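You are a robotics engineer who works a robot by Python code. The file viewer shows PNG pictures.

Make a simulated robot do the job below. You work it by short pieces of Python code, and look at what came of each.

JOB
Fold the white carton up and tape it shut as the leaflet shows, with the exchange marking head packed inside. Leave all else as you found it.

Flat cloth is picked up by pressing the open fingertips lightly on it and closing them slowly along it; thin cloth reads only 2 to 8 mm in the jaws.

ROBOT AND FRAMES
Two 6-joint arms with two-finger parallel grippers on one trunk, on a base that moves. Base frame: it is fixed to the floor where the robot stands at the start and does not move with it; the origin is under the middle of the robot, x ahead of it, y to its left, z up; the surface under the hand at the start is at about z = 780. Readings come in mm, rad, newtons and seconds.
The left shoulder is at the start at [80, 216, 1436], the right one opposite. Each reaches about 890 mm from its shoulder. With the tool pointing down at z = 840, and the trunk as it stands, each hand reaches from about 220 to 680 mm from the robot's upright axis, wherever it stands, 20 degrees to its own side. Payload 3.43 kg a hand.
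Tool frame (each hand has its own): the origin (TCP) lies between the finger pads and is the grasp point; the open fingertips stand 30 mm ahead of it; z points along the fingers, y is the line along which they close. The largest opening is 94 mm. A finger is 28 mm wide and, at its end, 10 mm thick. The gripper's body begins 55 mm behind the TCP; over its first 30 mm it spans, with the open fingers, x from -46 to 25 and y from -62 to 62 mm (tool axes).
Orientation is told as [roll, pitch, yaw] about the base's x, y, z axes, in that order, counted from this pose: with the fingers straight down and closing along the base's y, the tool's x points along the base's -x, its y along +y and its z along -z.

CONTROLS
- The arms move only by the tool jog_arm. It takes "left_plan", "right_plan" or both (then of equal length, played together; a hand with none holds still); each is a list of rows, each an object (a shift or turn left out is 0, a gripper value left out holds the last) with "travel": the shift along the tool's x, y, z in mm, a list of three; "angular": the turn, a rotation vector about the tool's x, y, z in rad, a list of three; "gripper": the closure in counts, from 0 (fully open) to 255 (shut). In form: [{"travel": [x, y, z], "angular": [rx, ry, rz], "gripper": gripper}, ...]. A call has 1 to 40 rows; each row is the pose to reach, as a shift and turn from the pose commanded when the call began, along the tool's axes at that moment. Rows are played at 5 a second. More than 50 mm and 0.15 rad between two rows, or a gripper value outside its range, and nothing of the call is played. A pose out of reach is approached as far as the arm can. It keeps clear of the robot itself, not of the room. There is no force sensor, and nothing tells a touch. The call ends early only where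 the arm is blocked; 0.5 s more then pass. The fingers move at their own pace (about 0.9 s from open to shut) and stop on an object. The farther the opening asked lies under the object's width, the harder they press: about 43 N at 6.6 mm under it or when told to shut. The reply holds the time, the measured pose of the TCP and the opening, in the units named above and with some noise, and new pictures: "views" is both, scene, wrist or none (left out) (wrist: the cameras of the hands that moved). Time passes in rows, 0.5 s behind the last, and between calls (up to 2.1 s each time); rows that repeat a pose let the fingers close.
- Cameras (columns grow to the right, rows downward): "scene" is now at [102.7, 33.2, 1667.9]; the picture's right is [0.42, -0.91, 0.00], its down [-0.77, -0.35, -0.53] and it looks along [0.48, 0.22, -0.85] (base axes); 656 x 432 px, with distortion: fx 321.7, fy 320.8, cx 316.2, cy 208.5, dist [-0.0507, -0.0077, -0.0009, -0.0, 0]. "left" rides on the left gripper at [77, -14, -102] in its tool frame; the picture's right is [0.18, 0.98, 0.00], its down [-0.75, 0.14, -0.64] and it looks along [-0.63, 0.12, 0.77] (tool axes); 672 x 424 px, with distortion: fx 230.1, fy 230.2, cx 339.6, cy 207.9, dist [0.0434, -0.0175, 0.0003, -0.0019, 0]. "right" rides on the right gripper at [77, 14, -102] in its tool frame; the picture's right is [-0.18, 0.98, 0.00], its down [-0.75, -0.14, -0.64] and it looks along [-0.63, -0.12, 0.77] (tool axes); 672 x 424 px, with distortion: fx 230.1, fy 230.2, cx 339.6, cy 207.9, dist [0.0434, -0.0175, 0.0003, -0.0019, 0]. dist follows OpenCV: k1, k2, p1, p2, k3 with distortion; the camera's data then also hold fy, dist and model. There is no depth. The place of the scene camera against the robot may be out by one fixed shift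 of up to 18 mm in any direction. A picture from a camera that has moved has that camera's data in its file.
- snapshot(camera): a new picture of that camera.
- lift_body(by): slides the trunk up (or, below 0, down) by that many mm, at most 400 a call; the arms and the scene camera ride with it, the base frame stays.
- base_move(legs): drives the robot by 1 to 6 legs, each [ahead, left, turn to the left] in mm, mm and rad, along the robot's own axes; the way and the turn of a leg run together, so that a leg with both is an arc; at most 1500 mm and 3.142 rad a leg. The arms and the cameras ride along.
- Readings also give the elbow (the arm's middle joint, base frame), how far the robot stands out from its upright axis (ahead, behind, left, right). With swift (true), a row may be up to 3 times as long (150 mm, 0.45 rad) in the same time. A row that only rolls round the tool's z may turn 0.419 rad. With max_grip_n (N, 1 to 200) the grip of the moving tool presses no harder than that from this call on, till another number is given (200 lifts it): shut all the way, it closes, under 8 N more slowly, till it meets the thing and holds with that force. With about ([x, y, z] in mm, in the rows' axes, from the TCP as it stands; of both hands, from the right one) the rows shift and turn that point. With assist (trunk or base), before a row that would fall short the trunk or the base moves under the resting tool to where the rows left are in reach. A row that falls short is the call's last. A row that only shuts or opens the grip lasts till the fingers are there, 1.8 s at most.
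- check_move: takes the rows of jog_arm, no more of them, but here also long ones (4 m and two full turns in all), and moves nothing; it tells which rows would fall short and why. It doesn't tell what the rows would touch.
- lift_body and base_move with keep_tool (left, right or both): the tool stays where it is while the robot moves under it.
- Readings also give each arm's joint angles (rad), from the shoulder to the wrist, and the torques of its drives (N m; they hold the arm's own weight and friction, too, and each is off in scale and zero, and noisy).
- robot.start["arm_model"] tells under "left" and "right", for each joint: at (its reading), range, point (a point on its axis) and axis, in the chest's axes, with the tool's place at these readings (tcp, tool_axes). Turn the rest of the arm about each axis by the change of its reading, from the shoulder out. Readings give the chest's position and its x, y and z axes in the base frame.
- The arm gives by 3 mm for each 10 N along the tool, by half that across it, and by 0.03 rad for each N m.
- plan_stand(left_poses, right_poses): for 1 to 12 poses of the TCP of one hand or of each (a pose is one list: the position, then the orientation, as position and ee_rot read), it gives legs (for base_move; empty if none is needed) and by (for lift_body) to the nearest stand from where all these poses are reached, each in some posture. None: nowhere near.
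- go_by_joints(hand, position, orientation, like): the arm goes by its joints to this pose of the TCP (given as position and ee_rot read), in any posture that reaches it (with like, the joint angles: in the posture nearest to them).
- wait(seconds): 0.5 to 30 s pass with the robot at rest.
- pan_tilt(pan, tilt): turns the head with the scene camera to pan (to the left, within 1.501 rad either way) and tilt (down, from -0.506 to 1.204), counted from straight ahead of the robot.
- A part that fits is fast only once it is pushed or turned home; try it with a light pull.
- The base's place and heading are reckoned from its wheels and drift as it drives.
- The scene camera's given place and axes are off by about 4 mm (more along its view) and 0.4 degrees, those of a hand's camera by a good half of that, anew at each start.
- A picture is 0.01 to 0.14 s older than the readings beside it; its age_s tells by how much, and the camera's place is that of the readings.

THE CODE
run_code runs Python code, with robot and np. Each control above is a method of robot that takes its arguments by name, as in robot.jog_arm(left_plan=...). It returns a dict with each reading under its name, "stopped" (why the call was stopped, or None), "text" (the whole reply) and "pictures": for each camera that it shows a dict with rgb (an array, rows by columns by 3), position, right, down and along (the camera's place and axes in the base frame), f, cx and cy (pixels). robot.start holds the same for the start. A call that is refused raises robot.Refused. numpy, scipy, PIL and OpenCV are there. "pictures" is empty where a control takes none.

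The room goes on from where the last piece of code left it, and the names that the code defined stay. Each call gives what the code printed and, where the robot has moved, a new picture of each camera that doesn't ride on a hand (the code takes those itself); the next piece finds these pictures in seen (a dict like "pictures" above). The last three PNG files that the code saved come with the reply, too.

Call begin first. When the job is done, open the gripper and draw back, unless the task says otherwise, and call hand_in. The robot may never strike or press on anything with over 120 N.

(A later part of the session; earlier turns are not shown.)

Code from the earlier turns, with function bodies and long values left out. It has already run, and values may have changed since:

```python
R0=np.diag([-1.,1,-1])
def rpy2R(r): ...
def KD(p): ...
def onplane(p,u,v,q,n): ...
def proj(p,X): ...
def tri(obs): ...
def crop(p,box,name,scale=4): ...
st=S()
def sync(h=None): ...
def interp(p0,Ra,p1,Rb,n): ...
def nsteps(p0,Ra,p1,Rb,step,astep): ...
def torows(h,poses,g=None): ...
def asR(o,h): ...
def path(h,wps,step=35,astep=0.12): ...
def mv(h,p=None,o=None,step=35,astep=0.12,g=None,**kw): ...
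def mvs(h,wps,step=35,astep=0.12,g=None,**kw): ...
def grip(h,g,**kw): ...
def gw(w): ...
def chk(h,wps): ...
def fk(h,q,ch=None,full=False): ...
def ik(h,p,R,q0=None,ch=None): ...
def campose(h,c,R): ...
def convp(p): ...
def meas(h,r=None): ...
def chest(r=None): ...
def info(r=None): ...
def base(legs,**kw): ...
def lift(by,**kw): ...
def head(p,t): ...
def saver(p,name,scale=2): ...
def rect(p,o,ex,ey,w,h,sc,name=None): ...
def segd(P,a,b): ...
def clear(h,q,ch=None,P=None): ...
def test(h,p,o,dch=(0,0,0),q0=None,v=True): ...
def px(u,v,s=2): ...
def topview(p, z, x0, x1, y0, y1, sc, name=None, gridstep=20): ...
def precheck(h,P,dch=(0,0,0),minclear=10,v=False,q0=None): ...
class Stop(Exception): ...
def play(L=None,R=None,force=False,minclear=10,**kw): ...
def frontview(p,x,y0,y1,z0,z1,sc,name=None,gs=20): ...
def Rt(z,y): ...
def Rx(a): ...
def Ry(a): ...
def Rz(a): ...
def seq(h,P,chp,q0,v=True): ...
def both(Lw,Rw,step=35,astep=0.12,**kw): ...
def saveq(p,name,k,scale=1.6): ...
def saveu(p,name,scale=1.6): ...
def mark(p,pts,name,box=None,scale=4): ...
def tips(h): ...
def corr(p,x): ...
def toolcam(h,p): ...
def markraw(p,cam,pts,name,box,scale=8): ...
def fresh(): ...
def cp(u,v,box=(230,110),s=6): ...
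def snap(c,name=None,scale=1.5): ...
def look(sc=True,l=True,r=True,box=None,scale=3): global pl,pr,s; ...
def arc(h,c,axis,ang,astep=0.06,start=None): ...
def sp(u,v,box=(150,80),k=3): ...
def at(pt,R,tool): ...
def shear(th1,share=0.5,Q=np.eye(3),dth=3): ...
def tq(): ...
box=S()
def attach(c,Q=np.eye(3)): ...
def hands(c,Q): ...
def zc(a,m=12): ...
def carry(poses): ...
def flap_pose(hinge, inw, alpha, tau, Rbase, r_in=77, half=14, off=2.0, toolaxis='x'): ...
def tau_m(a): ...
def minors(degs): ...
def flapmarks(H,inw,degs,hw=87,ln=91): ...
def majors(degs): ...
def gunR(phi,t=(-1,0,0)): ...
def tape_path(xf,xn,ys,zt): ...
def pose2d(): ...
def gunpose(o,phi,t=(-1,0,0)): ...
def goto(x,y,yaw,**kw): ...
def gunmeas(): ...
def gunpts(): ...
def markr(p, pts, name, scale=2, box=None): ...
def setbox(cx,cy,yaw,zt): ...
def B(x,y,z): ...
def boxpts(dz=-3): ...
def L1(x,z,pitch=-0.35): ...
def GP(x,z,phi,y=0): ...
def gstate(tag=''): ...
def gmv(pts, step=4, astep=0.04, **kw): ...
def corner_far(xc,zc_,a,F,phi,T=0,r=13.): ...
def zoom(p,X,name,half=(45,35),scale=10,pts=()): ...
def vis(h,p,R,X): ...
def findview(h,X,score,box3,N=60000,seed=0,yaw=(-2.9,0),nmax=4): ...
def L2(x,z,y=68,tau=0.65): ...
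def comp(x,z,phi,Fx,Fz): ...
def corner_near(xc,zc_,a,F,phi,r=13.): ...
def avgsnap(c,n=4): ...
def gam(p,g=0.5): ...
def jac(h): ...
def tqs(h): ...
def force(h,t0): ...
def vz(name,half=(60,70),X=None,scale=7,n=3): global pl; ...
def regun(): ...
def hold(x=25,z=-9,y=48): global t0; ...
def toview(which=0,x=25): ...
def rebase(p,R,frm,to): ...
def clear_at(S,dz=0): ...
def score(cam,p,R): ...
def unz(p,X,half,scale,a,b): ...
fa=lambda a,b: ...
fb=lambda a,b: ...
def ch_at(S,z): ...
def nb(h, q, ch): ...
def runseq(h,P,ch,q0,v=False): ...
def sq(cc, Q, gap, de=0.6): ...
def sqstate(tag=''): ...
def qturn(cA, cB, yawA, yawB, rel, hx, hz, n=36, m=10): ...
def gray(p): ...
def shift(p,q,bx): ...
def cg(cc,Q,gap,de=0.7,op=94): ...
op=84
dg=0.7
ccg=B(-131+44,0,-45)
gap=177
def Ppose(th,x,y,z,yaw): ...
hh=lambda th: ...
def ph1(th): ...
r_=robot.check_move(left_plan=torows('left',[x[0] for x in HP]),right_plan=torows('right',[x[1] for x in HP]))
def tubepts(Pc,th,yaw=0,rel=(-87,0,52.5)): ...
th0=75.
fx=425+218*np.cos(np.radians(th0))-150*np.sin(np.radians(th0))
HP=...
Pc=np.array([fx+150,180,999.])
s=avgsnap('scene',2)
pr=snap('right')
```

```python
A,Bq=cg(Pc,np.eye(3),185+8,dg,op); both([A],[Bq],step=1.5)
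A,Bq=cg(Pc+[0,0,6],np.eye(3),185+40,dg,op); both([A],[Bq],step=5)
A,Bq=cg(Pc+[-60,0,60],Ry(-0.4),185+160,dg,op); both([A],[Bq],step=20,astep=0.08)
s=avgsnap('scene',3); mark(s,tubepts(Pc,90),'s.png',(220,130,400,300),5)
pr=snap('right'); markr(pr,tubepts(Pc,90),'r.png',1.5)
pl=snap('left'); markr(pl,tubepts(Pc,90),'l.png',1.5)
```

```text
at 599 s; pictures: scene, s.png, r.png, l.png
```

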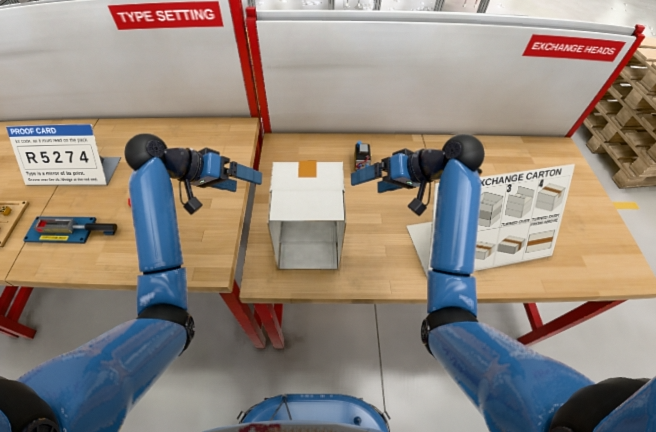

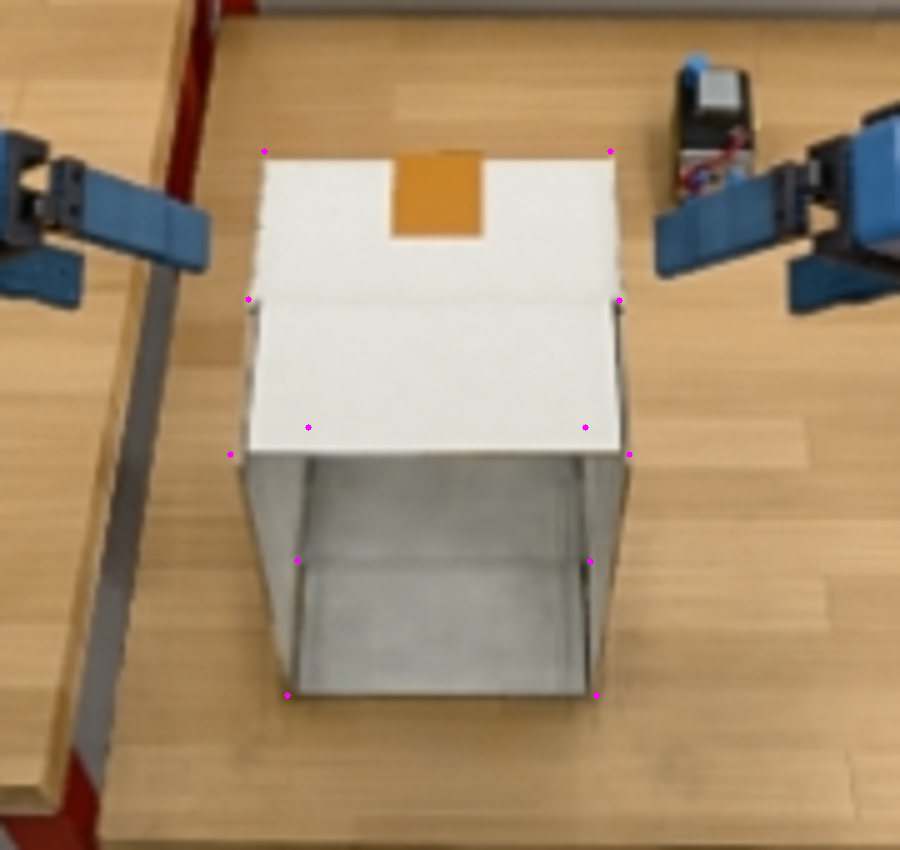

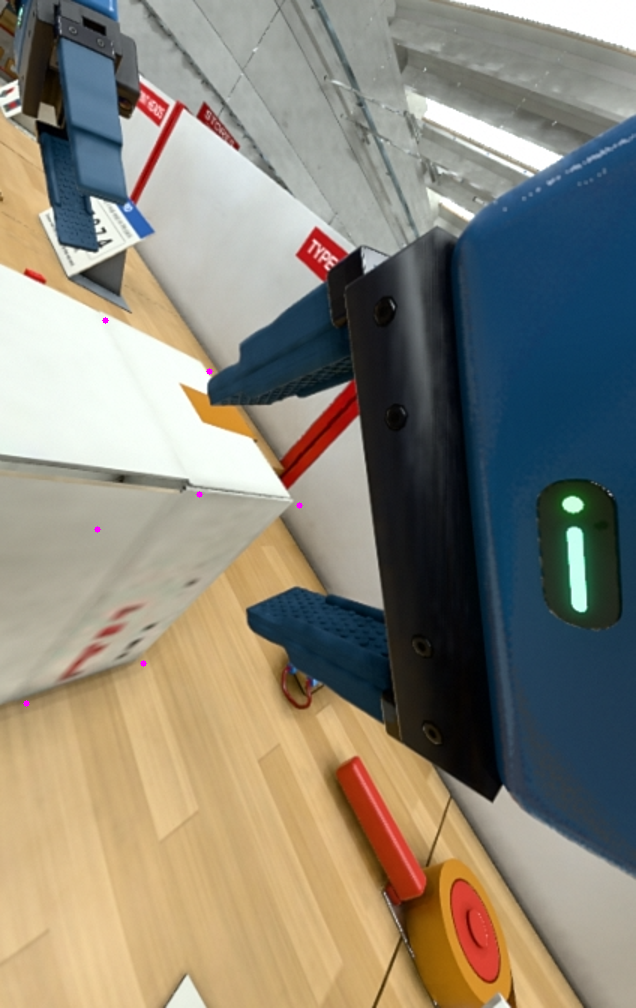

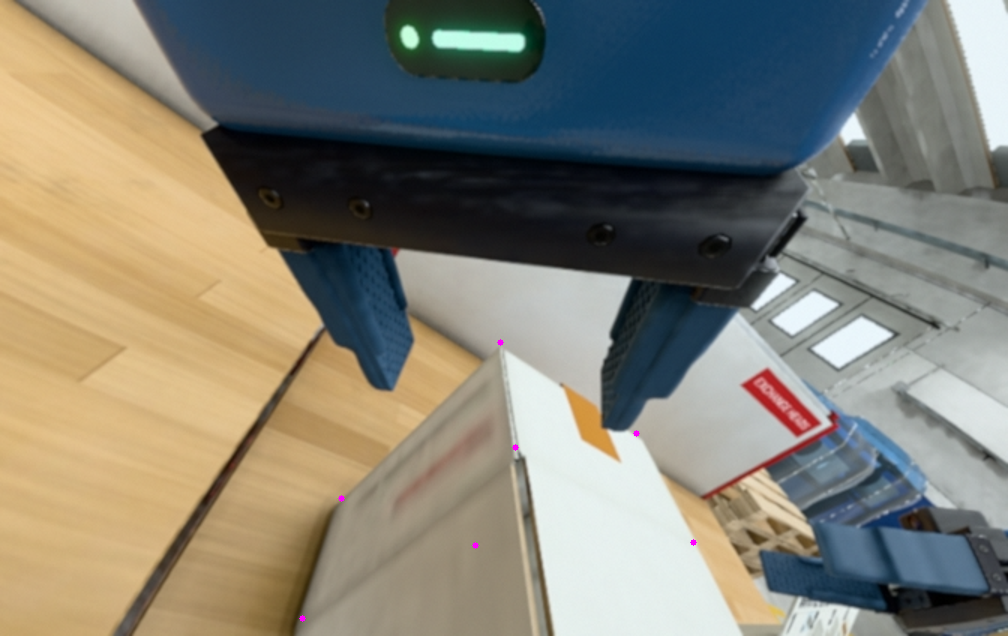

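```python
def fg(c,th,psi2=0.0,zg=25,yw=88.5,dep=24,yaw=0):
    # c: middle of the tube; th: 90 = on its end, 180 = upright. Hands pinch the long flaps' rims.
    Qb=Rz(yaw)@Ry(np.radians(th-90)); R=Qb@Ry(psi2-np.pi/2)@R0
    return [(at(np.array(c)+Qb@np.array([-97.5+dep,sg*yw,zg]),R,(0,0,30)),R) for sg in (1,-1)]
def c2(th,x0=430,x1=440,y0=177,y1=165,m=8):
    t=(th-90)/90.; a=np.radians(th-90); return np.array([x0+(x1-x0)*t,y0+(y1-y0)*t,780+m+131*np.cos(a)+97.5*np.sin(a)])
for psi2 in (0,0.15):
  for dzc in (0,-60):
    P=[fg(c2(th),th,psi2) for th in np.arange(180,89,-3)]
    ch=(chest()[0]+[0,0,dzc],chest()[1])
    print(psi2,dzc,runseq('left',[x[0] for x in P],ch,[0,0.5,0,1.2,0.,-1.5,0]),runseq('right',[x[1] for x in P],ch,[0,0.5,0,1.2,0.,-1.5,0]))
P=[fg(c2(th),th,0.1) for th in np.arange(180,89,-6)]
runseq('left',[x[0] for x in P],chest(),[0,0.5,0,1.2,0.,-1.5,0],True),runseq('right',[x[1] for x in P],chest(),[0,0.5,0,1.2,0.,-1.5,0],True)
```

```text
0 0 {'e': 0.0, 'm': 0.27, 'leaf': 335.0, 'nb': 78.0, 'j': 0.25, 'q4': 0.96} {'e': 0.0, 'm': 0.26, 'leaf': 158.0, 'nb': 233.0, 'j': 0.22, 'q4': 0.97}
0 -60 {'e': 0.0, 'm': 0.11, 'leaf': 335.0, 'nb': 78.0, 'j': 0.25, 'q4': 1.1} {'e': 0.0, 'm': 0.11, 'leaf': 158.0, 'nb': 233.0, 'j': 0.22, 'q4': 1.11}
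0.15 0 {'e': 0.0, 'm': 0.19, 'leaf': 335.0, 'nb': 89.0, 'j': 0.26, 'q4': 0.61} {'e': 0.0, 'm': 0.19, 'leaf': 159.0, 'nb': 237.0, 'j': 0.23, 'q4': 0.63}
0.15 -60 {'e': 0.0, 'm': 0.04, 'leaf': 335.0, 'nb': 89.0, 'j': 0.21, 'q4': 0.84} {'e': 0.0, 'm': 0.03, 'leaf': 159.0, 'nb': 237.0, 'j': 0.19, 'q4': 0.85}
l [468. 254. 989.] [-0.21  0.85  0.    0.76  0.02 -1.71  0.21] 0.0 [ 177.  320. 1218.] 335 (149, 178)
l [ 456.  254. 1004.] [-0.22  0.71  0.    1.07 -0.   -1.78  0.22] 0.0 [ 145.  324. 1179.] 336 (161, 194)
l [ 445.  255. 1018.] [-0.23  0.61  0.    1.29 -0.03 -1.79  0.23] 0.0 [ 118.  327. 1153.] 337 (169, 206)
l [ 433.  256. 1028.] [-0.25  0.52  0.    1.47 -0.05 -1.78  0.23] 0.0 [  93.  330. 1134.] 339 (176, 216)
l [ 421.  257. 1036.] [-0.26  0.44  0.    1.61 -0.08 -1.74  0.23] 0.0 [  68.  334. 1117.] 342 (181, 223)
l [ 409.  258. 1041.] [-0.28  0.36  0.    1.73 -0.11 -1.68  0.24] 0.0 [  42.  338. 1103.] 345 (185, 228)
l [ 398.  258. 1044.] [-0.3   0.28  0.    1.83 -0.15 -1.6   0.25] 0.0 [  15.  343. 1090.] 349 (187, 231)
l [ 387.  259. 1044.] [-0.31  0.19  0.    1.91 -0.18 -1.49  0.27] 0.0 [ -13.  349. 1080.] 353 (186, 231)
l [ 377.  260. 1041.] [-0.33  0.11  0.    1.96 -0.23 -1.37  0.3 ] 0.0 [ -42.  357. 1073.] 355 (184, 229)
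l [ 367.  261. 1035.] [-0.36  0.03  0.    1.99 -0.28 -1.22  0.34] 0.0 [ -70.  366. 1068.] 357 (180, 224)
l [ 358.  262. 1026.] [-0.38 -0.05  0.    1.99 -0.35 -1.06  0.4 ] 0.0 [ -96.  375. 1065.] 359 (174, 217)
l [ 350.  262. 1015.] [-0.4  -0.12  0.    1.97 -0.45 -0.88  0.5 ] 0.0 [-119.  384. 1065.] 361 (156, 203)
l [ 342.  263. 1001.] [-0.42 -0.17  0.    1.92 -0.6  -0.71  0.65] 0.0 [-137.  392. 1066.] 363 (134, 174)
l [336. 264. 985.] [-0.44 -0.21  0.    1.84 -0.85 -0.56  0.9 ] 0.0 [-149.  398. 1067.] 365 (114, 144)
l [331. 265. 967.] [-0.45 -0.22  0.    1.73 -1.25 -0.46  1.31] 0.0 [-153.  401. 1067.] 368 (97, 112)
l [327. 266. 947.] [-0.46 -0.21  0.    1.58 -1.75 -0.46  1.82] 0.0 [-150.  400. 1067.] 370 (85, 78)
r [468.  76. 989.] [-0.2   0.84  0.    0.77  0.02 -1.71  0.21] 0.0 [ 176.   11. 1216.] 159 (298, 178)
r [ 456.   77. 1004.] [-0.22  0.71  0.    1.08 -0.   -1.78  0.22] 0.0 [ 145.    8. 1178.] 159 (310, 194)
r [ 445.   78. 1018.] [-0.23  0.61  0.    1.29 -0.03 -1.8   0.23] 0.0 [ 118.    6. 1153.] 161 (314, 206)
r [ 433.   79. 1028.] [-0.25  0.52  0.    1.47 -0.05 -1.78  0.23] 0.0 [  93.    3. 1133.] 164 (317, 216)
r [ 421.   80. 1036.] [-0.27  0.44  0.    1.61 -0.08 -1.74  0.24] 0.0 [  69.    0. 1117.] 168 (320, 223)
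r [ 409.   80. 1041.] [-0.29  0.36  0.    1.73 -0.12 -1.68  0.25] 0.0 [  43.   -3. 1103.] 174 (321, 228)
r [ 398.   81. 1044.] [-0.31  0.28  0.    1.82 -0.15 -1.6   0.27] 0.0 [  16.   -8. 1091.] 176 (321, 231)
r [ 387.   82. 1044.] [-0.33  0.2   0.    1.9  -0.2  -1.49  0.29] 0.0 [ -11.  -14. 1081.] 178 (316, 231)
r [ 377.   83. 1041.] [-0.36  0.12  0.    1.95 -0.24 -1.37  0.32] 0.0 [ -39.  -22. 1073.] 180 (310, 229)
r [ 367.   84. 1035.] [-0.39  0.04  0.    1.98 -0.3  -1.23  0.37] 0.0 [ -66.  -31. 1068.] 182 (301, 224)
r [ 358.   84. 1026.] [-0.41 -0.04  0.    1.98 -0.38 -1.07  0.44] 0.0 [ -92.  -40. 1065.] 184 (289, 217)
r [ 350.   85. 1015.] [-0.44 -0.1   0.    1.95 -0.49 -0.91  0.55] 0.0 [-113.  -50. 1065.] 187 (275, 203)
r [ 342.   86. 1001.] [-0.47 -0.15  0.    1.9  -0.66 -0.75  0.72] 0.0 [-130.  -58. 1065.] 189 (263, 174)
r [336.  87. 985.] [-0.49 -0.19  0.    1.82 -0.91 -0.61  0.97] 0.0 [-140.  -64. 1066.] 191 (252, 144)
r [331.  88. 967.] [-0.51 -0.2   0.    1.7  -1.27 -0.53  1.34] 0.0 [-144.  -67. 1066.] 193 (245, 112)
r [327.  88. 947.] [-0.53 -0.19  0.    1.56 -1.71 -0.53  1.79] 0.0 [-140.  -65. 1066.] 195 (235, 78)
at 599 s; pictures: none, as the robot has not moved
```

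```python
cE=np.array([430,177,911.])
A,Bq=fg(cE,90)
both([(A[0]+[-50,70,110],Ry(0.5)@A[1]),(A[0]+[-65,0,0],A[1])],[(Bq[0]+[-50,-70,110],Ry(0.5)@Bq[1]),(Bq[0]+[-65,0,0],Bq[1])],step=25,astep=0.08,gl=gw(44),gr=gw(44)); fresh(); info()
pr=avgsnap('right',2); pl=avgsnap('left',2); s=avgsnap('scene',2)
pts=[np.array([333,y,z]) for y in (88.5,265.5) for z in (790,850,911,936,980,1038)]
markr(pr,pts,'r.png',1.7); markr(pl,pts,'l.png',1.7); mark(s,pts,'s.png',(220,140,400,310),5)
```

```text
l [260.9 264.8 935.7] [ 2.226 -1.565 -2.226] w 43.7 q [-0.61 -0.33  0.    1.57 -2.02 -0.68  2.12] err [-0.6 -0.7 -0.3] [ 0.005 -0.004  0.   ]
r [258.1  88.7 934.5] [ 0.258 -1.565 -0.254] w 44.0 q [-0.69 -0.31  0.    1.55 -1.94 -0.75  2.06] err [-3.4  0.2 -1.5] [0.001 0.006 0.004]
t 604.0 stopped None chest [-192.  166. 1430.] hd 0.006
at 604 s; pictures: scene, r.png, l.png, s.png
```

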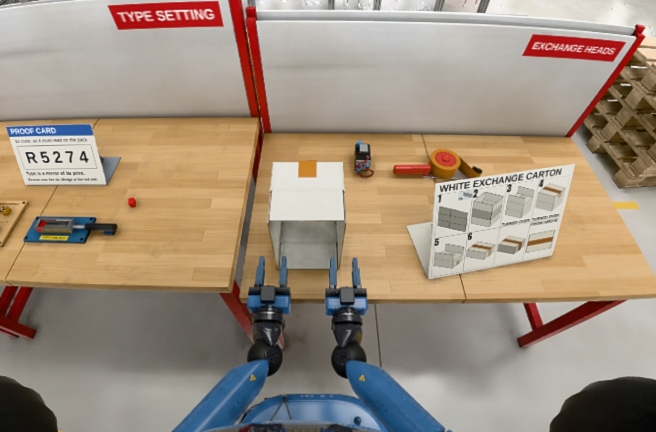

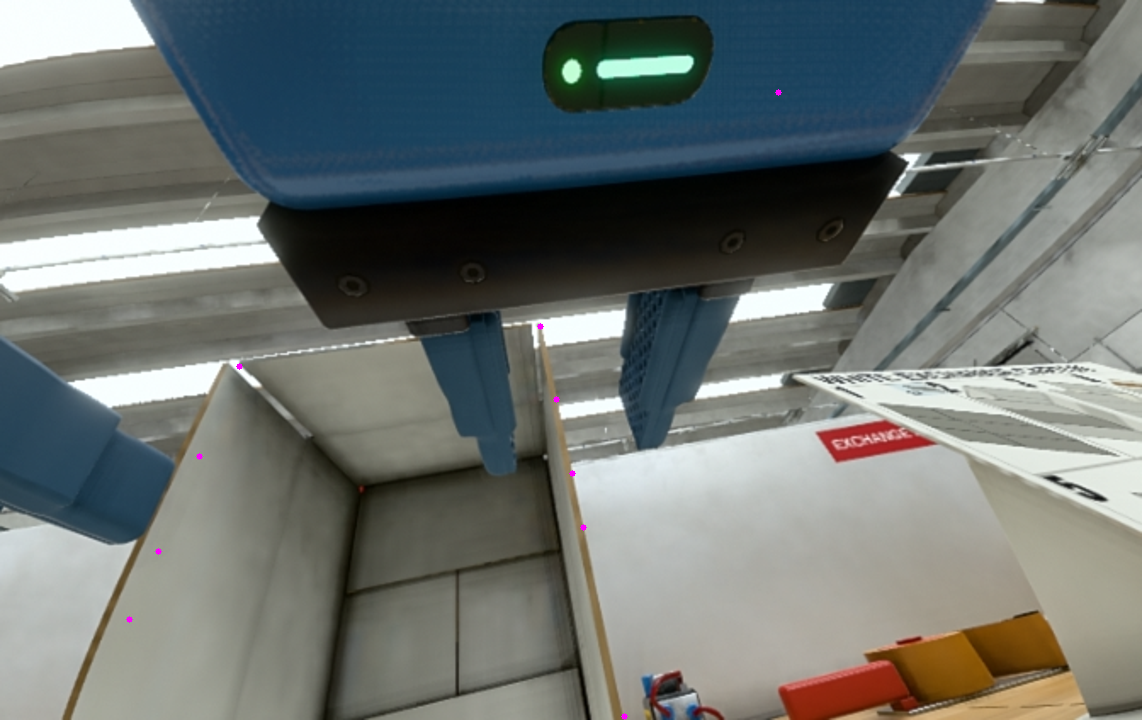

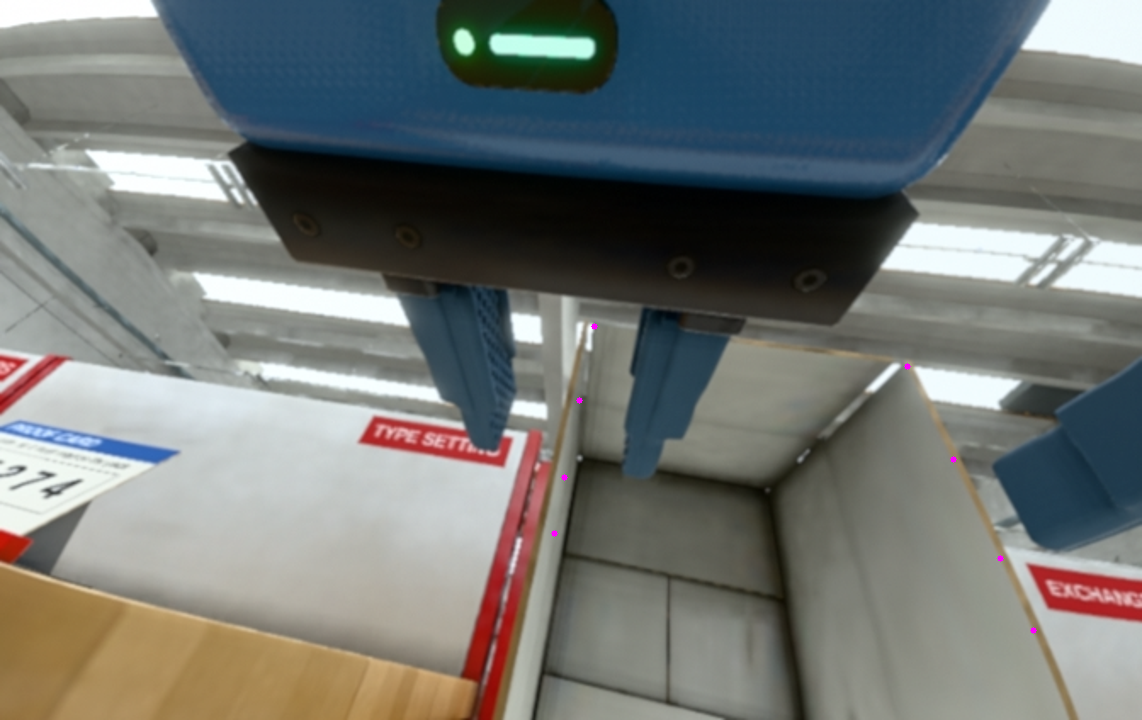

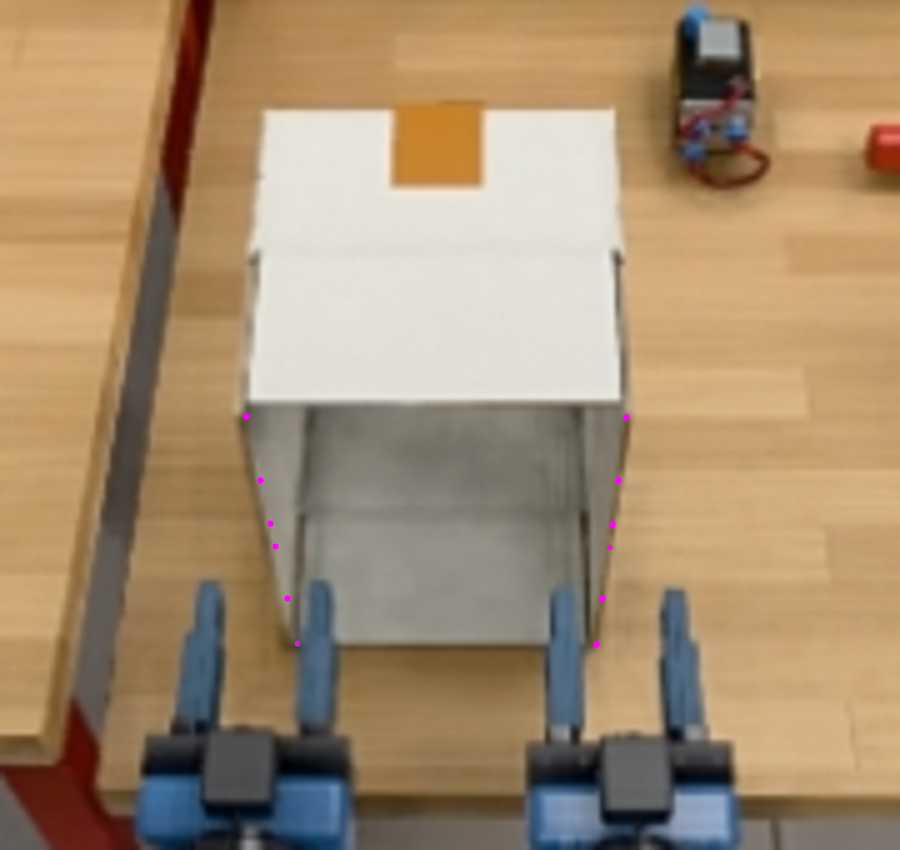

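```python
cE=np.array([428,179.7,911.])
fg2=lambda c,th,yaw=0: fg(c,th,0,25,90.3,22,yaw)
A,Bq=fg2(cE,90); both([A],[Bq],step=12)
play(L=[A],R=[Bq],gl=255,gr=255); fresh(); info()
A,Bq=fg2(cE+[0,0,8],90); both([A],[Bq],step=3); fresh(); info()
s=snap('scene'); crop(s,(220,140,400,310),'s.png',5)
```

```text
l [321.2 271.8 936.3] [ 2.294 -1.564 -2.287] w 2.3 q [-0.46 -0.2   0.    1.46 -2.13 -0.55  2.19] err [-1.3  1.8  0.3] [ 0.005 -0.004  0.007]
r [320.7  89.7 936.7] [ 0.866 -1.565 -0.869] w 2.1 q [-0.55 -0.17  0.    1.44 -2.01 -0.62  2.1 ] err [-1.8  0.3  0.7] [ 0.004  0.004 -0.003]
t 607.3 stopped None chest [-192.  166. 1430.] hd 0.006
l [322.8 272.1 943.9] [ 1.642 -1.566 -1.632] w 2.3 q [-0.46 -0.21  0.    1.5  -2.08 -0.54  2.13] err [ 0.3  2.1 -0.1] [ 0.005 -0.     0.01 ]
r [321.1  89.6 944.8] [ 0.772 -1.56  -0.779] w 2.1 q [-0.55 -0.18  0.    1.48 -1.96 -0.61  2.05] err [-1.4  0.2  0.8] [ 0.008  0.008 -0.007]
t 608.8 stopped None chest [-192.  166. 1430.] hd 0.006
at 609 s; pictures: scene, s.png
```

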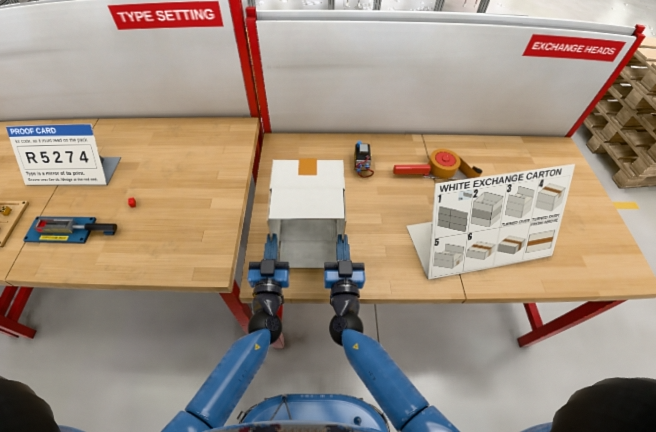

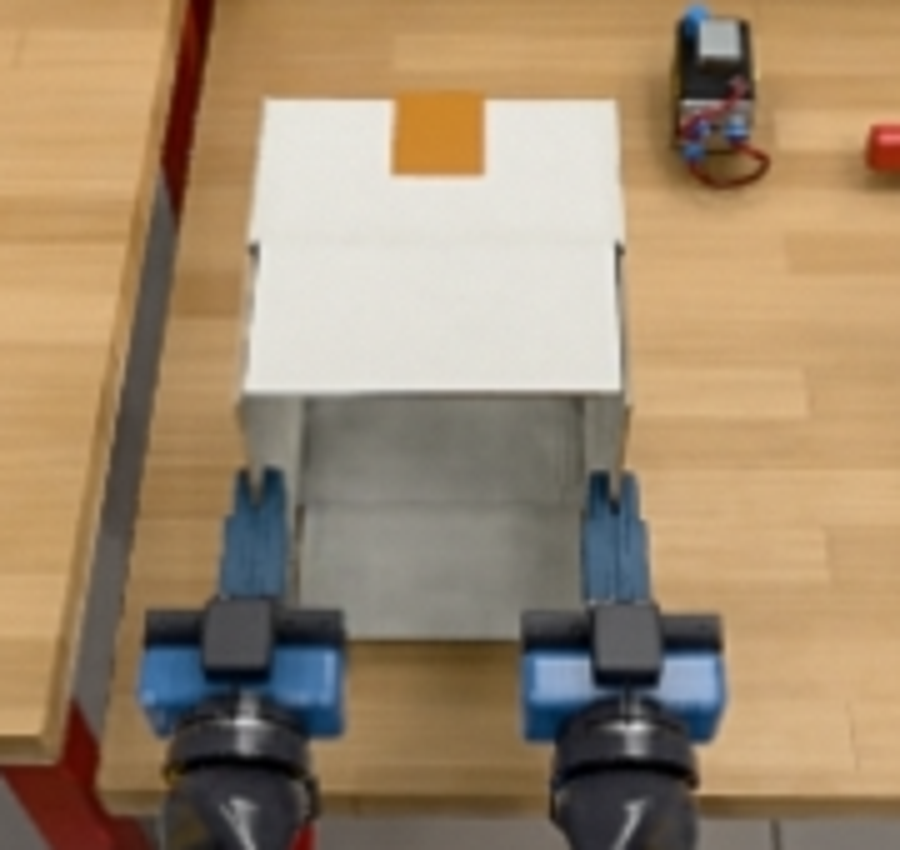

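```python
HP=[fg2(c2(th,428,452,179.7,140,8),th) for th in np.arange(92,180.1,2)]
print(precheck('left',[x[0] for x in HP],v=True),precheck('right',[x[1] for x in HP],v=True))
r_=robot.check_move(left_plan=torows('left',[x[0] for x in HP[::2]]),right_plan=torows('right',[x[1] for x in HP[::2]])); print(r_['text'][:600])
assert 'every row' in r_['text']
play(L=[x[0] for x in HP],R=[x[1] for x in HP]); fresh(); info()
tl0,tr0=tqs('left'),tqs('right')
for m_ in (4,2,0.5,-1):
    A,Bq=fg2(np.array([452,140,877.5+m_]),180); both([A],[Bq],step=2); sqstate(m_)
    if force('left',tl0)[2]+force('right',tr0)[2]<-4: break
s=snap('scene'); crop(s,(220,110,420,310),'s.png',4.5)
```

```text
left ok True margin 0.3 leaflet 312 max joint step 0.17 qend [-0.25  0.82  0.    0.83  0.   -1.65  0.25]
right ok True margin 0.27 leaflet 133 max joint step 0.15 qend [-0.17  0.77  0.    0.93 -0.   -1.69  0.17]
True True
every row is in reach
l [477.4 229.8 992.3] [ 0.015 -0.004 -0.008] w 2.3 q [-0.26  0.82  0.    0.84 -0.01 -1.66  0.25] err [ 0.4 -0.5  1.3] [ 0.015 -0.004 -0.008]
r [477.   48.3 992.6] [-0.003 -0.003 -0.007] w 2.1 q [-0.17  0.76  0.    0.94 -0.   -1.7   0.17] err [-0.  -1.4  1.6] [-0.003 -0.003 -0.007]
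t 619.4 stopped None chest [-191.  166. 1429.] hd 0.006
4 eL [0.7 0.7 2.8] eR [-1.  -0.2  1.4] FL [-0.6 -0.1 -0.1] FR [-0.7 -1.3 -0.5]
2 eL [0.1 0.7 3.2] eR [ 0.2 -0.2 -0.2] FL [-1.3 -0.5  0.5] FR [ 0.2 -1.6 -0.1]
0.5 eL [0.5 0.5 0.9] eR [-1.3 -1.3  2.5] FL [-0.5 -1.2  0.2] FR [-0.  -0.7 -0.4]
-1 eL [0.5 0.4 1.1] eR [-1.  -1.7  3.9] FL [-1.4  0.7 -0.8] FR [ 1.1 -2.3 -2.6]
at 624 s; pictures: scene, s.png
```

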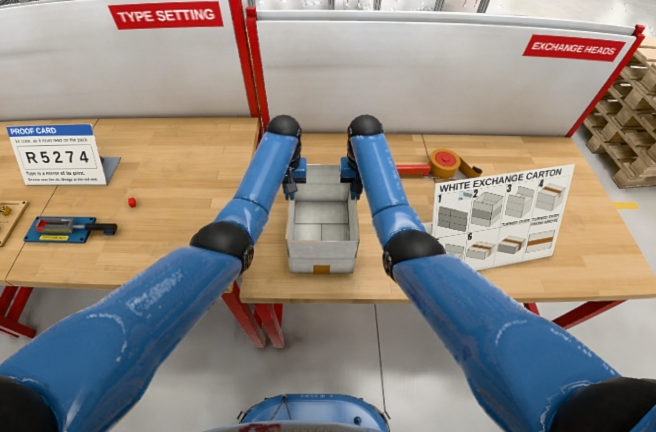

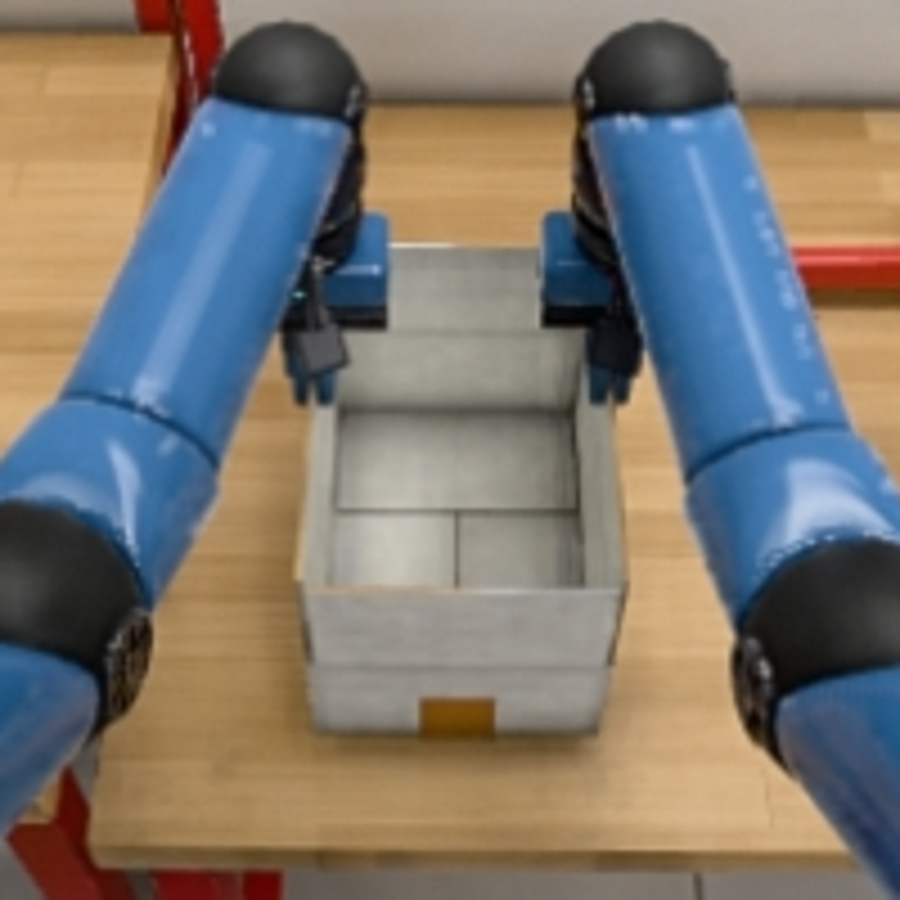

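```python
grip('right',gw(40)); p,R=st.cmd['right']
mvs('right',[(p+[0,0,40],R),(p+[-20,-30,100],Ry(-0.3)@R),((440,-60,1140),rpy2R((0,-0.5,0)))],step=20)
p,R=st.cmd['left']; c0=np.array([452,140,0.]); rel=p-c0
P=[(c0+np.array([0,5,0])*t+Rz(t*np.pi/2)@rel+[0,0,min(2,t*30)],Rz(t*np.pi/2)@R) for t in np.linspace(0,1,31)[1:]]
print(precheck('left',P,v=True))
play(L=P); mv('left',P[-1][0]-[0,0,2]); fresh(); info()
s=snap('scene'); crop(s,(220,110,420,310),'s.png',4.5)
```

```text
left ok True margin 0.13 leaflet 217 max joint step 0.06 qend [-0.42  0.5   0.    1.38  0.   -1.88  1.99]
True
l [361.5 170.2 983.3] [ 0.002 -0.005  1.566] w 2.3 q [-0.42  0.5   0.    1.38 -0.   -1.88  1.99] err [-0.2  0.2  1.3] [ 0.005  0.002 -0.005]
r [ 438.1  -60.9 1139.8] [ 0.004 -0.499  0.001] w 40.2 q [ 0.03  0.48  0.    1.87  0.02 -1.85 -0.02] err [-1.9 -0.9 -0.2] [0.004 0.001 0.003]
t 634.7 stopped None chest [-193.  165. 1429.] hd 0.006
at 635 s; pictures: scene, s.png
```

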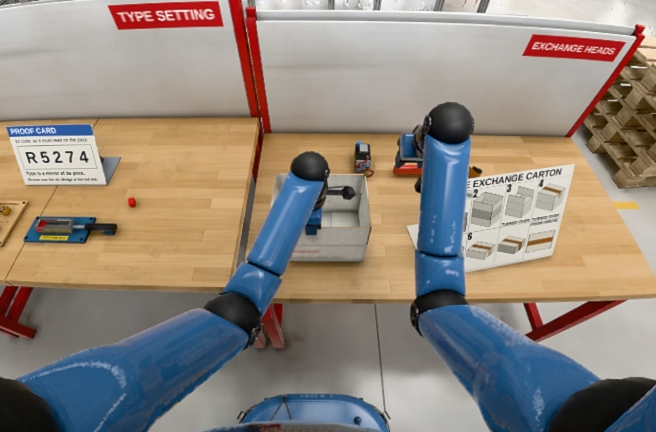

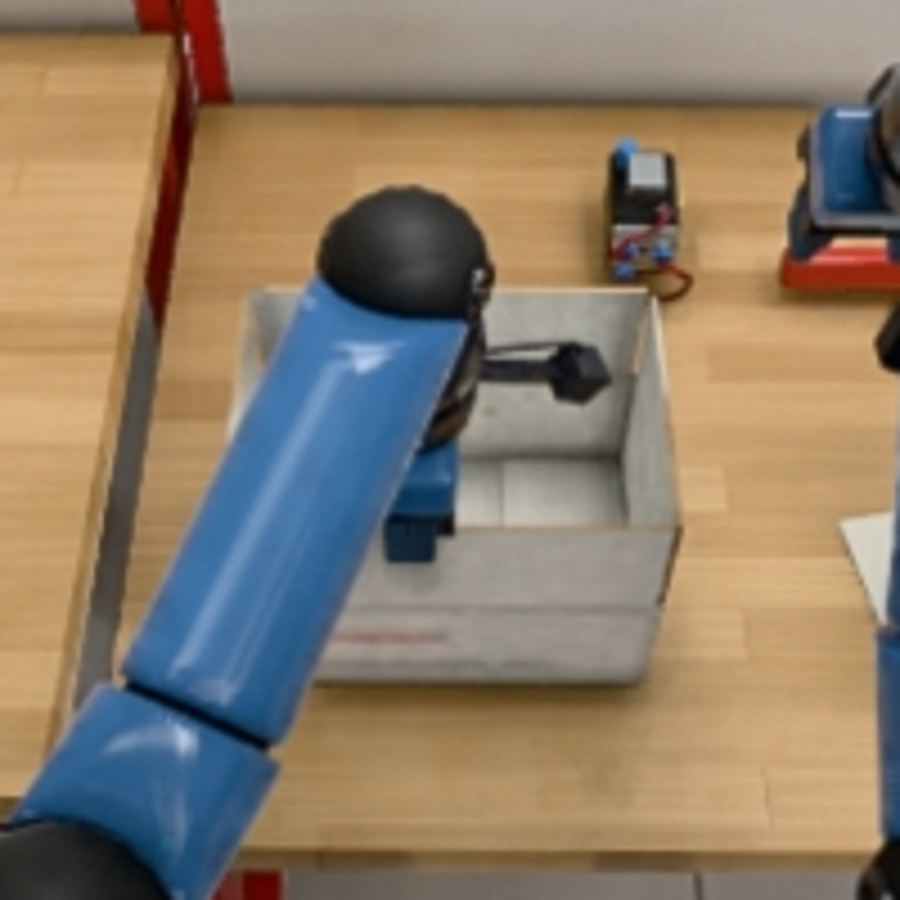

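```python
grip('left',gw(40)); p,R=st.cmd['left']
mvs('left',[(p+[0,0,45],Ry(-0.1)@R),(p+[10,10,120],Ry(-0.45)@R),((400,330,1130),rpy2R((0,-0.5,0)))],step=20)
Rp=Rz(-0.05)@R0; Pp=np.array([766,-15.5,834.])
for h in ('right','left'):
  for S in [(40,60,0),(40,60,0.25),(40,0,0),(30,20,-0.25),(30,-30,-0.3),(30,60,0.4)]:
    for cz in (1260,1320):
        a=runseq(h,[(Pp+[0,0,70],Rp),(Pp,Rp)],ch_at(S,cz),[0,0.8,0,0.8,0,-1.5,0])
        if a['e']<1: print(h,S,cz,a)
s=avgsnap('scene',2); topview(s,975,320,600,-20,320,3,'t.png')
```

```text
right (40, 60, 0.25) 1260 {'e': 0.0, 'm': 0.12, 'leaf': 3.0, 'nb': 329.0, 'j': 0.19, 'q4': 0.9}
right (40, 60, 0.25) 1320 {'e': 0.0, 'm': 0.28, 'leaf': 20.0, 'nb': 329.0, 'j': 0.28, 'q4': 0.65}
right (30, 60, 0.4) 1260 {'e': 0.0, 'm': 0.05, 'leaf': 14.0, 'nb': 329.0, 'j': 0.19, 'q4': 1.05}
right (30, 60, 0.4) 1320 {'e': 0.0, 'm': 0.21, 'leaf': 20.0, 'nb': 329.0, 'j': 0.22, 'q4': 0.85}
left (30, 20, -0.25) 1260 {'e': 0.0, 'm': 0.29, 'leaf': 183.0, 'nb': 329.0, 'j': 0.37, 'q4': 0.34}
left (30, -30, -0.3) 1260 {'e': 0.0, 'm': 0.16, 'leaf': 152.0, 'nb': 329.0, 'j': 0.2, 'q4': 0.78}
left (30, -30, -0.3) 1320 {'e': 0.0, 'm': 0.33, 'leaf': 162.0, 'nb': 329.0, 'j': 0.38, 'q4': 0.43}
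at 641 s; pictures: scene, t.png
```

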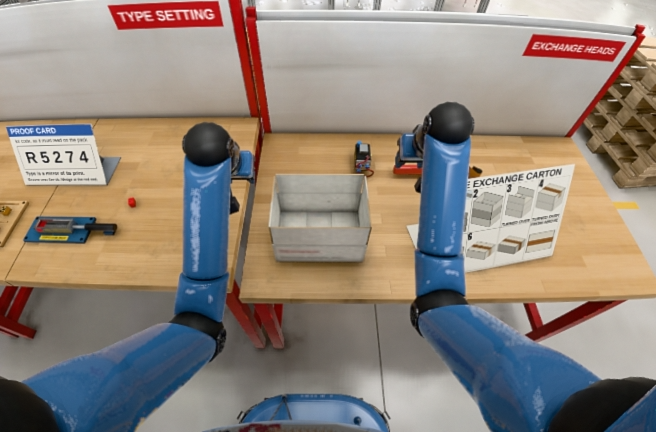

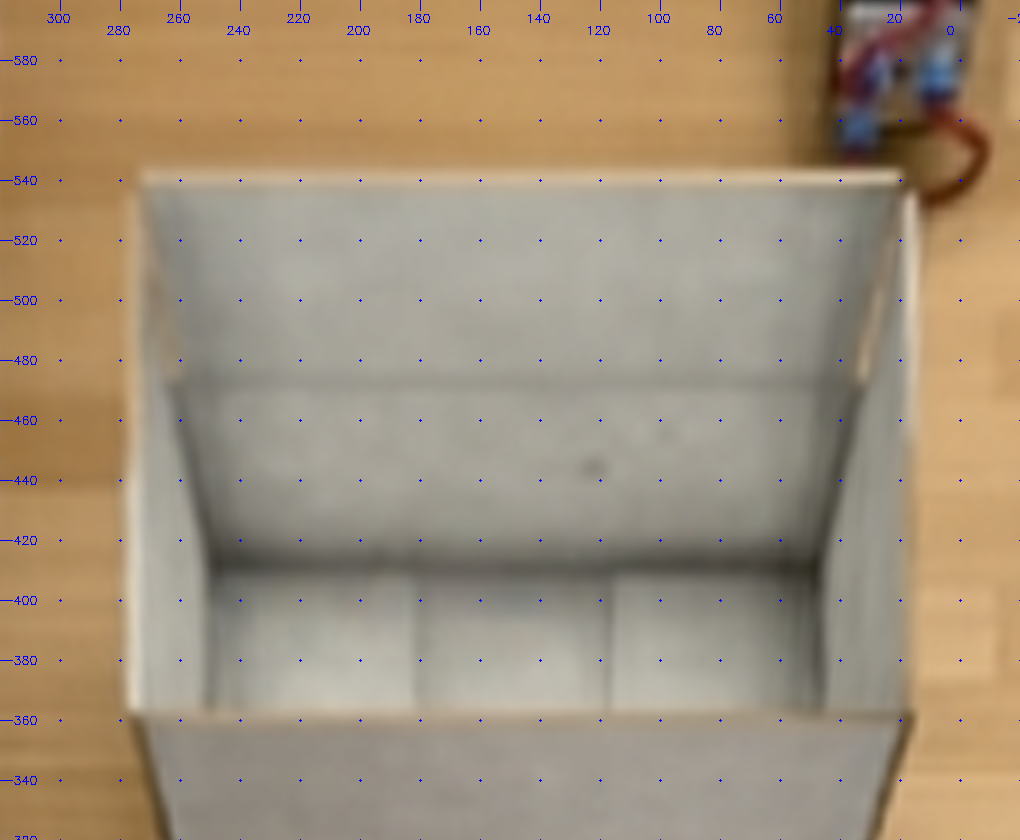

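```python
Pq=np.array([451.5,156,840.]); Rq=Rz(np.pi/2)@R0
for S in [(30,100,0.4),(30,130,0.4),(30,160,0.35),(40,130,0.25),(20,130,0.5)]:
    for cz in (1320,1360):
        a=runseq('right',[(Pp+[0,0,60],Rp),(Pp,Rp)],ch_at(S,cz),[0,0.8,0,0.8,0,-1.5,0])
        b=runseq('right',[(Pq+[0,0,205],Rq),(Pq+[0,0,100],Rq),(Pq,Rq)],ch_at(S,1495),[0,0.8,0,0.8,0,-1.5,-1.5])
        print(S,cz,a,b)
```

```text
(30, 100, 0.4) 1320 {'e': 0.0, 'm': 0.22, 'leaf': 39.0, 'nb': 329.0, 'j': 0.19, 'q4': 0.89} {'e': 16.1, 'm': 0.0, 'leaf': 179.0, 'nb': 177.0, 'j': 0.35, 'q4': 1.4}
(30, 100, 0.4) 1360 {'e': 0.0, 'm': 0.34, 'leaf': 52.0, 'nb': 329.0, 'j': 0.26, 'q4': 0.71} {'e': 16.1, 'm': 0.0, 'leaf': 179.0, 'nb': 177.0, 'j': 0.35, 'q4': 1.4}
(30, 130, 0.4) 1320 {'e': 0.0, 'm': 0.22, 'leaf': 55.0, 'nb': 329.0, 'j': 0.19, 'q4': 0.91} {'e': 17.7, 'm': 0.0, 'leaf': 190.0, 'nb': 177.0, 'j': 0.35, 'q4': 1.46}
(30, 130, 0.4) 1360 {'e': 0.0, 'm': 0.34, 'leaf': 66.0, 'nb': 329.0, 'j': 0.25, 'q4': 0.73} {'e': 17.7, 'm': 0.0, 'leaf': 190.0, 'nb': 177.0, 'j': 0.35, 'q4': 1.46}
(30, 160, 0.35) 1320 {'e': 0.0, 'm': 0.24, 'leaf': 68.0, 'nb': 329.0, 'j': 0.2, 'q4': 0.84} {'e': 18.0, 'm': 0.0, 'leaf': 190.0, 'nb': 177.0, 'j': 0.35, 'q4': 1.48}
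(30, 160, 0.35) 1360 {'e': 0.0, 'm': 0.36, 'leaf': 81.0, 'nb': 329.0, 'j': 0.28, 'q4': 0.63} {'e': 18.0, 'm': 0.0, 'leaf': 190.0, 'nb': 177.0, 'j': 0.35, 'q4': 1.48}
(40, 130, 0.25) 1320 {'e': 0.0, 'm': 0.27, 'leaf': 48.0, 'nb': 329.0, 'j': 0.22, 'q4': 0.75} {'e': 15.1, 'm': 0.0, 'leaf': 187.0, 'nb': 177.0, 'j': 0.36, 'q4': 1.38}
(40, 130, 0.25) 1360 {'e': 0.0, 'm': 0.4, 'leaf': 67.0, 'nb': 329.0, 'j': 0.35, 'q4': 0.48} {'e': 15.1, 'm': 0.0, 'leaf': 187.0, 'nb': 177.0, 'j': 0.36, 'q4': 1.38}
(20, 130, 0.5) 1320 {'e': 0.0, 'm': 0.2, 'leaf': 63.0, 'nb': 329.0, 'j': 0.18, 'q4': 0.96} {'e': 18.2, 'm': 0.0, 'leaf': 190.0, 'nb': 177.0, 'j': 0.35, 'q4': 1.5}
(20, 130, 0.5) 1360 {'e': 0.0, 'm': 0.32, 'leaf': 72.0, 'nb': 329.0, 'j': 0.24, 'q4': 0.79} {'e': 18.2, 'm': 0.0, 'leaf': 190.0, 'nb': 177.0, 'j': 0.35, 'q4': 1.5}
at 641 s; pictures: none, as the robot has not moved
```

```python
lift(1495-chest()[0][2])
x0,y0,h0=pose2d(); clear_at((x0,y0,0.48)); clear_at((20,120,0.48))
base([[0,0,float(0.48-h0)]]); goto(20,120,0.48); head(-0.35,1.0)
```

```text
l [ 400.7  330.7 1196.3] [ 0.004 -0.499  0.005] w 40.3 q [-0.13  0.38  0.    1.99 -0.07 -1.87  0.09] err [0. 0. 0.] [0. 0. 0.]
r [ 438.5  -62.1 1206.4] [ 0.004 -0.499  0.001] w 40.2 q [ 0.03  0.48  0.    1.87  0.02 -1.85 -0.02] err [0. 0. 0.] [0. 0. 0.]
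t 642.5 stopped None chest [-192.  166. 1495.] hd 0.006
left {'up': 727, 'fore': 728, 'hand': 707, 'cam': 713, 'fing': 710} [ 260.  582. 1196.]
right {'up': 339, 'fore': 348, 'hand': 371, 'cam': 387, 'fing': 371} [ 471.  251. 1205.]
left {'up': 575, 'fore': 585, 'hand': 634, 'cam': 618, 'fing': 644} [ 471.  538. 1196.]
right {'up': 191, 'fore': 201, 'hand': 386, 'cam': 361, 'fing': 395} [ 683.  206. 1205.]
l [ 262.4  580.5 1196.3] [ 0.005 -0.502  0.472] w 40.3 q [-0.13  0.38  0.    1.99 -0.07 -1.87  0.09] err [0. 0. 0.] [0. 0. 0.]
r [ 473.2  248.4 1206.3] [ 0.003 -0.497  0.472] w 40.2 q [ 0.03  0.48  0.    1.87  0.02 -1.85 -0.02] err [0. 0. 0.] [0. 0. 0.]
t 644.5 stopped None chest [-192.  165. 1497.] hd 0.478
l [ 470.4  530.4 1195. ] [ 0.002 -0.504  0.474] w 40.3 q [-0.13  0.38  0.    1.99 -0.07 -1.87  0.09] err [0. 0. 0.] [0. 0. 0.]
r [ 682.9  199.6 1207.5] [ 0.001 -0.497  0.473] w 40.2 q [ 0.03  0.48  0.    1.87  0.02 -1.85 -0.02] err [0. 0. 0.] [0. 0. 0.]
t 646.9 stopped None chest [  17.  115. 1496.] hd 0.474
(np.float64(20.0062516571688), np.float64(115.6498590341987), 0.474)
at 648 s; pictures: scene
```

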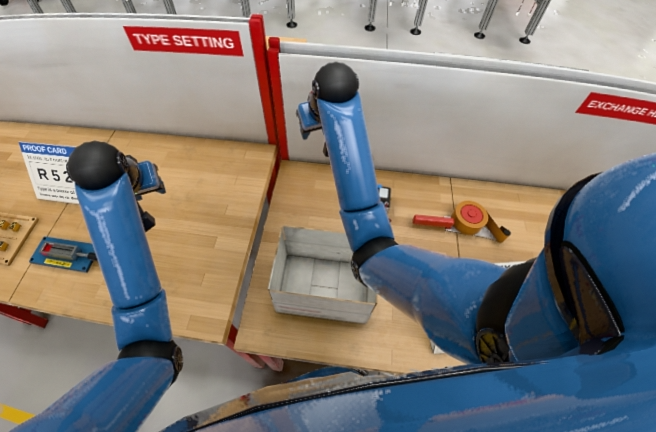

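```python
mvs('right',[((740,40,1120),Rz(0.1)@Ry(-0.25)@R0),(Pp+[0,0,205],Rp)],step=30,g=gw(80))
clear_at(pose2d(),-135)
lift(1360-chest()[0][2])
mv('right',Pp+[0,0,75],Rp,step=20)
HB=[np.array(x,float) for x in [(737.5,11,838),(737,-39,838),(816,-43,838),(817,6.5,838),(802.7,-3,857.5),(758.7,-1.7,855.3),(758.8,-29.2,856),(796,-30.3,855.5),(743.6,-28.6,841.4)]]
pr=avgsnap('right',2); zoom(pr,(760,-15,830),'r.png',half=(130,100),scale=4,pts=HB)
```

```text
left {'up': 550, 'fore': 560, 'hand': 595, 'cam': 582, 'fing': 612} [ 473.  531. 1061.]
right {'up': 64, 'fore': 74, 'hand': 280, 'cam': 250, 'fing': 302} [767. -16. 902.]
l [ 473.2  529.9 1060.9] [ 0.003 -0.501  0.474] w 40.3 q [-0.13  0.38  0.    1.99 -0.07 -1.87  0.09] err [0. 0. 0.] [0. 0. 0.]
r [767.7 -15.4 901.4] [ 0.001  0.003 -0.049] w 80.6 q [ 0.43  0.69  0.    1.01  0.   -1.7   0.09] err [0. 0. 0.] [0. 0. 0.]
t 653.1 stopped None chest [  20.  115. 1361.] hd 0.474
at 654 s; pictures: scene, r.png
```

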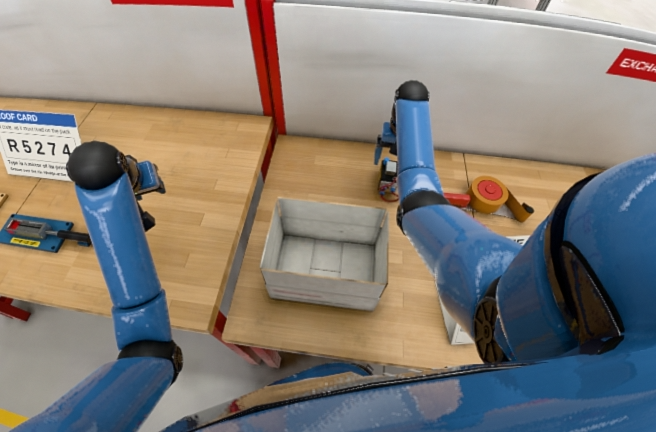

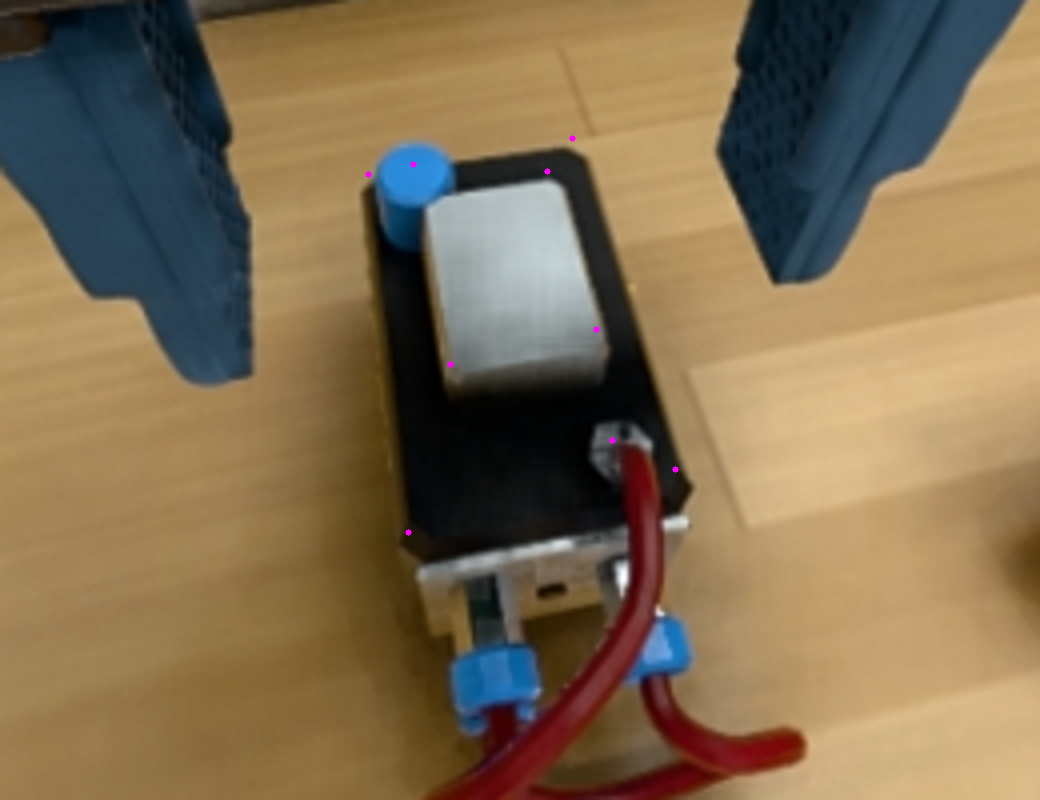

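```python
Pp=np.array([766,-16.2,832.])
mv('right',Pp,Rp,step=10); fresh(); tr0=tqs('right')
grip('right',255); fresh(); info()
mv('right',Pp+[0,0,25],Rp,step=5); fresh(); info(); print(np.round(force('right',tr0),1))
pr=snap('right'); saveu(pr,'r.png',1.5)
```

```text
l [ 473.8  530.1 1060.8] [ 0.003 -0.5    0.474] w 40.3 q [-0.13  0.38  0.    1.99 -0.07 -1.87  0.09] err [ 0.6  0.2 -0.1] [-0.     0.001  0.   ]
r [765.9 -15.5 833.8] [ 0.001  0.003 -0.049] w 59.0 q [ 0.43  0.72  0.    0.74  0.   -1.46  0.09] err [-0.1  0.7  1.8] [0.001 0.003 0.001]
t 658.6 stopped None chest [  20.  115. 1361.] hd 0.474
l [ 474.2  529.9 1059.6] [ 0.003 -0.5    0.474] w 40.3 q [-0.13  0.38  0.    1.99 -0.07 -1.87  0.09] err [ 1.   0.  -1.3] [-0.     0.001  0.   ]
r [768.1 -15.4 856.9] [ 0.002 -0.002 -0.05 ] w 59.0 q [ 0.43  0.7   0.    0.85  0.   -1.55  0.09] err [ 2.1  0.8 -0.1] [ 0.002 -0.002  0.   ]
t 660.4 stopped None chest [  20.  114. 1361.] hd 0.474
[-0.5  0.1  4.6]
at 660 s; pictures: scene, r.png
```

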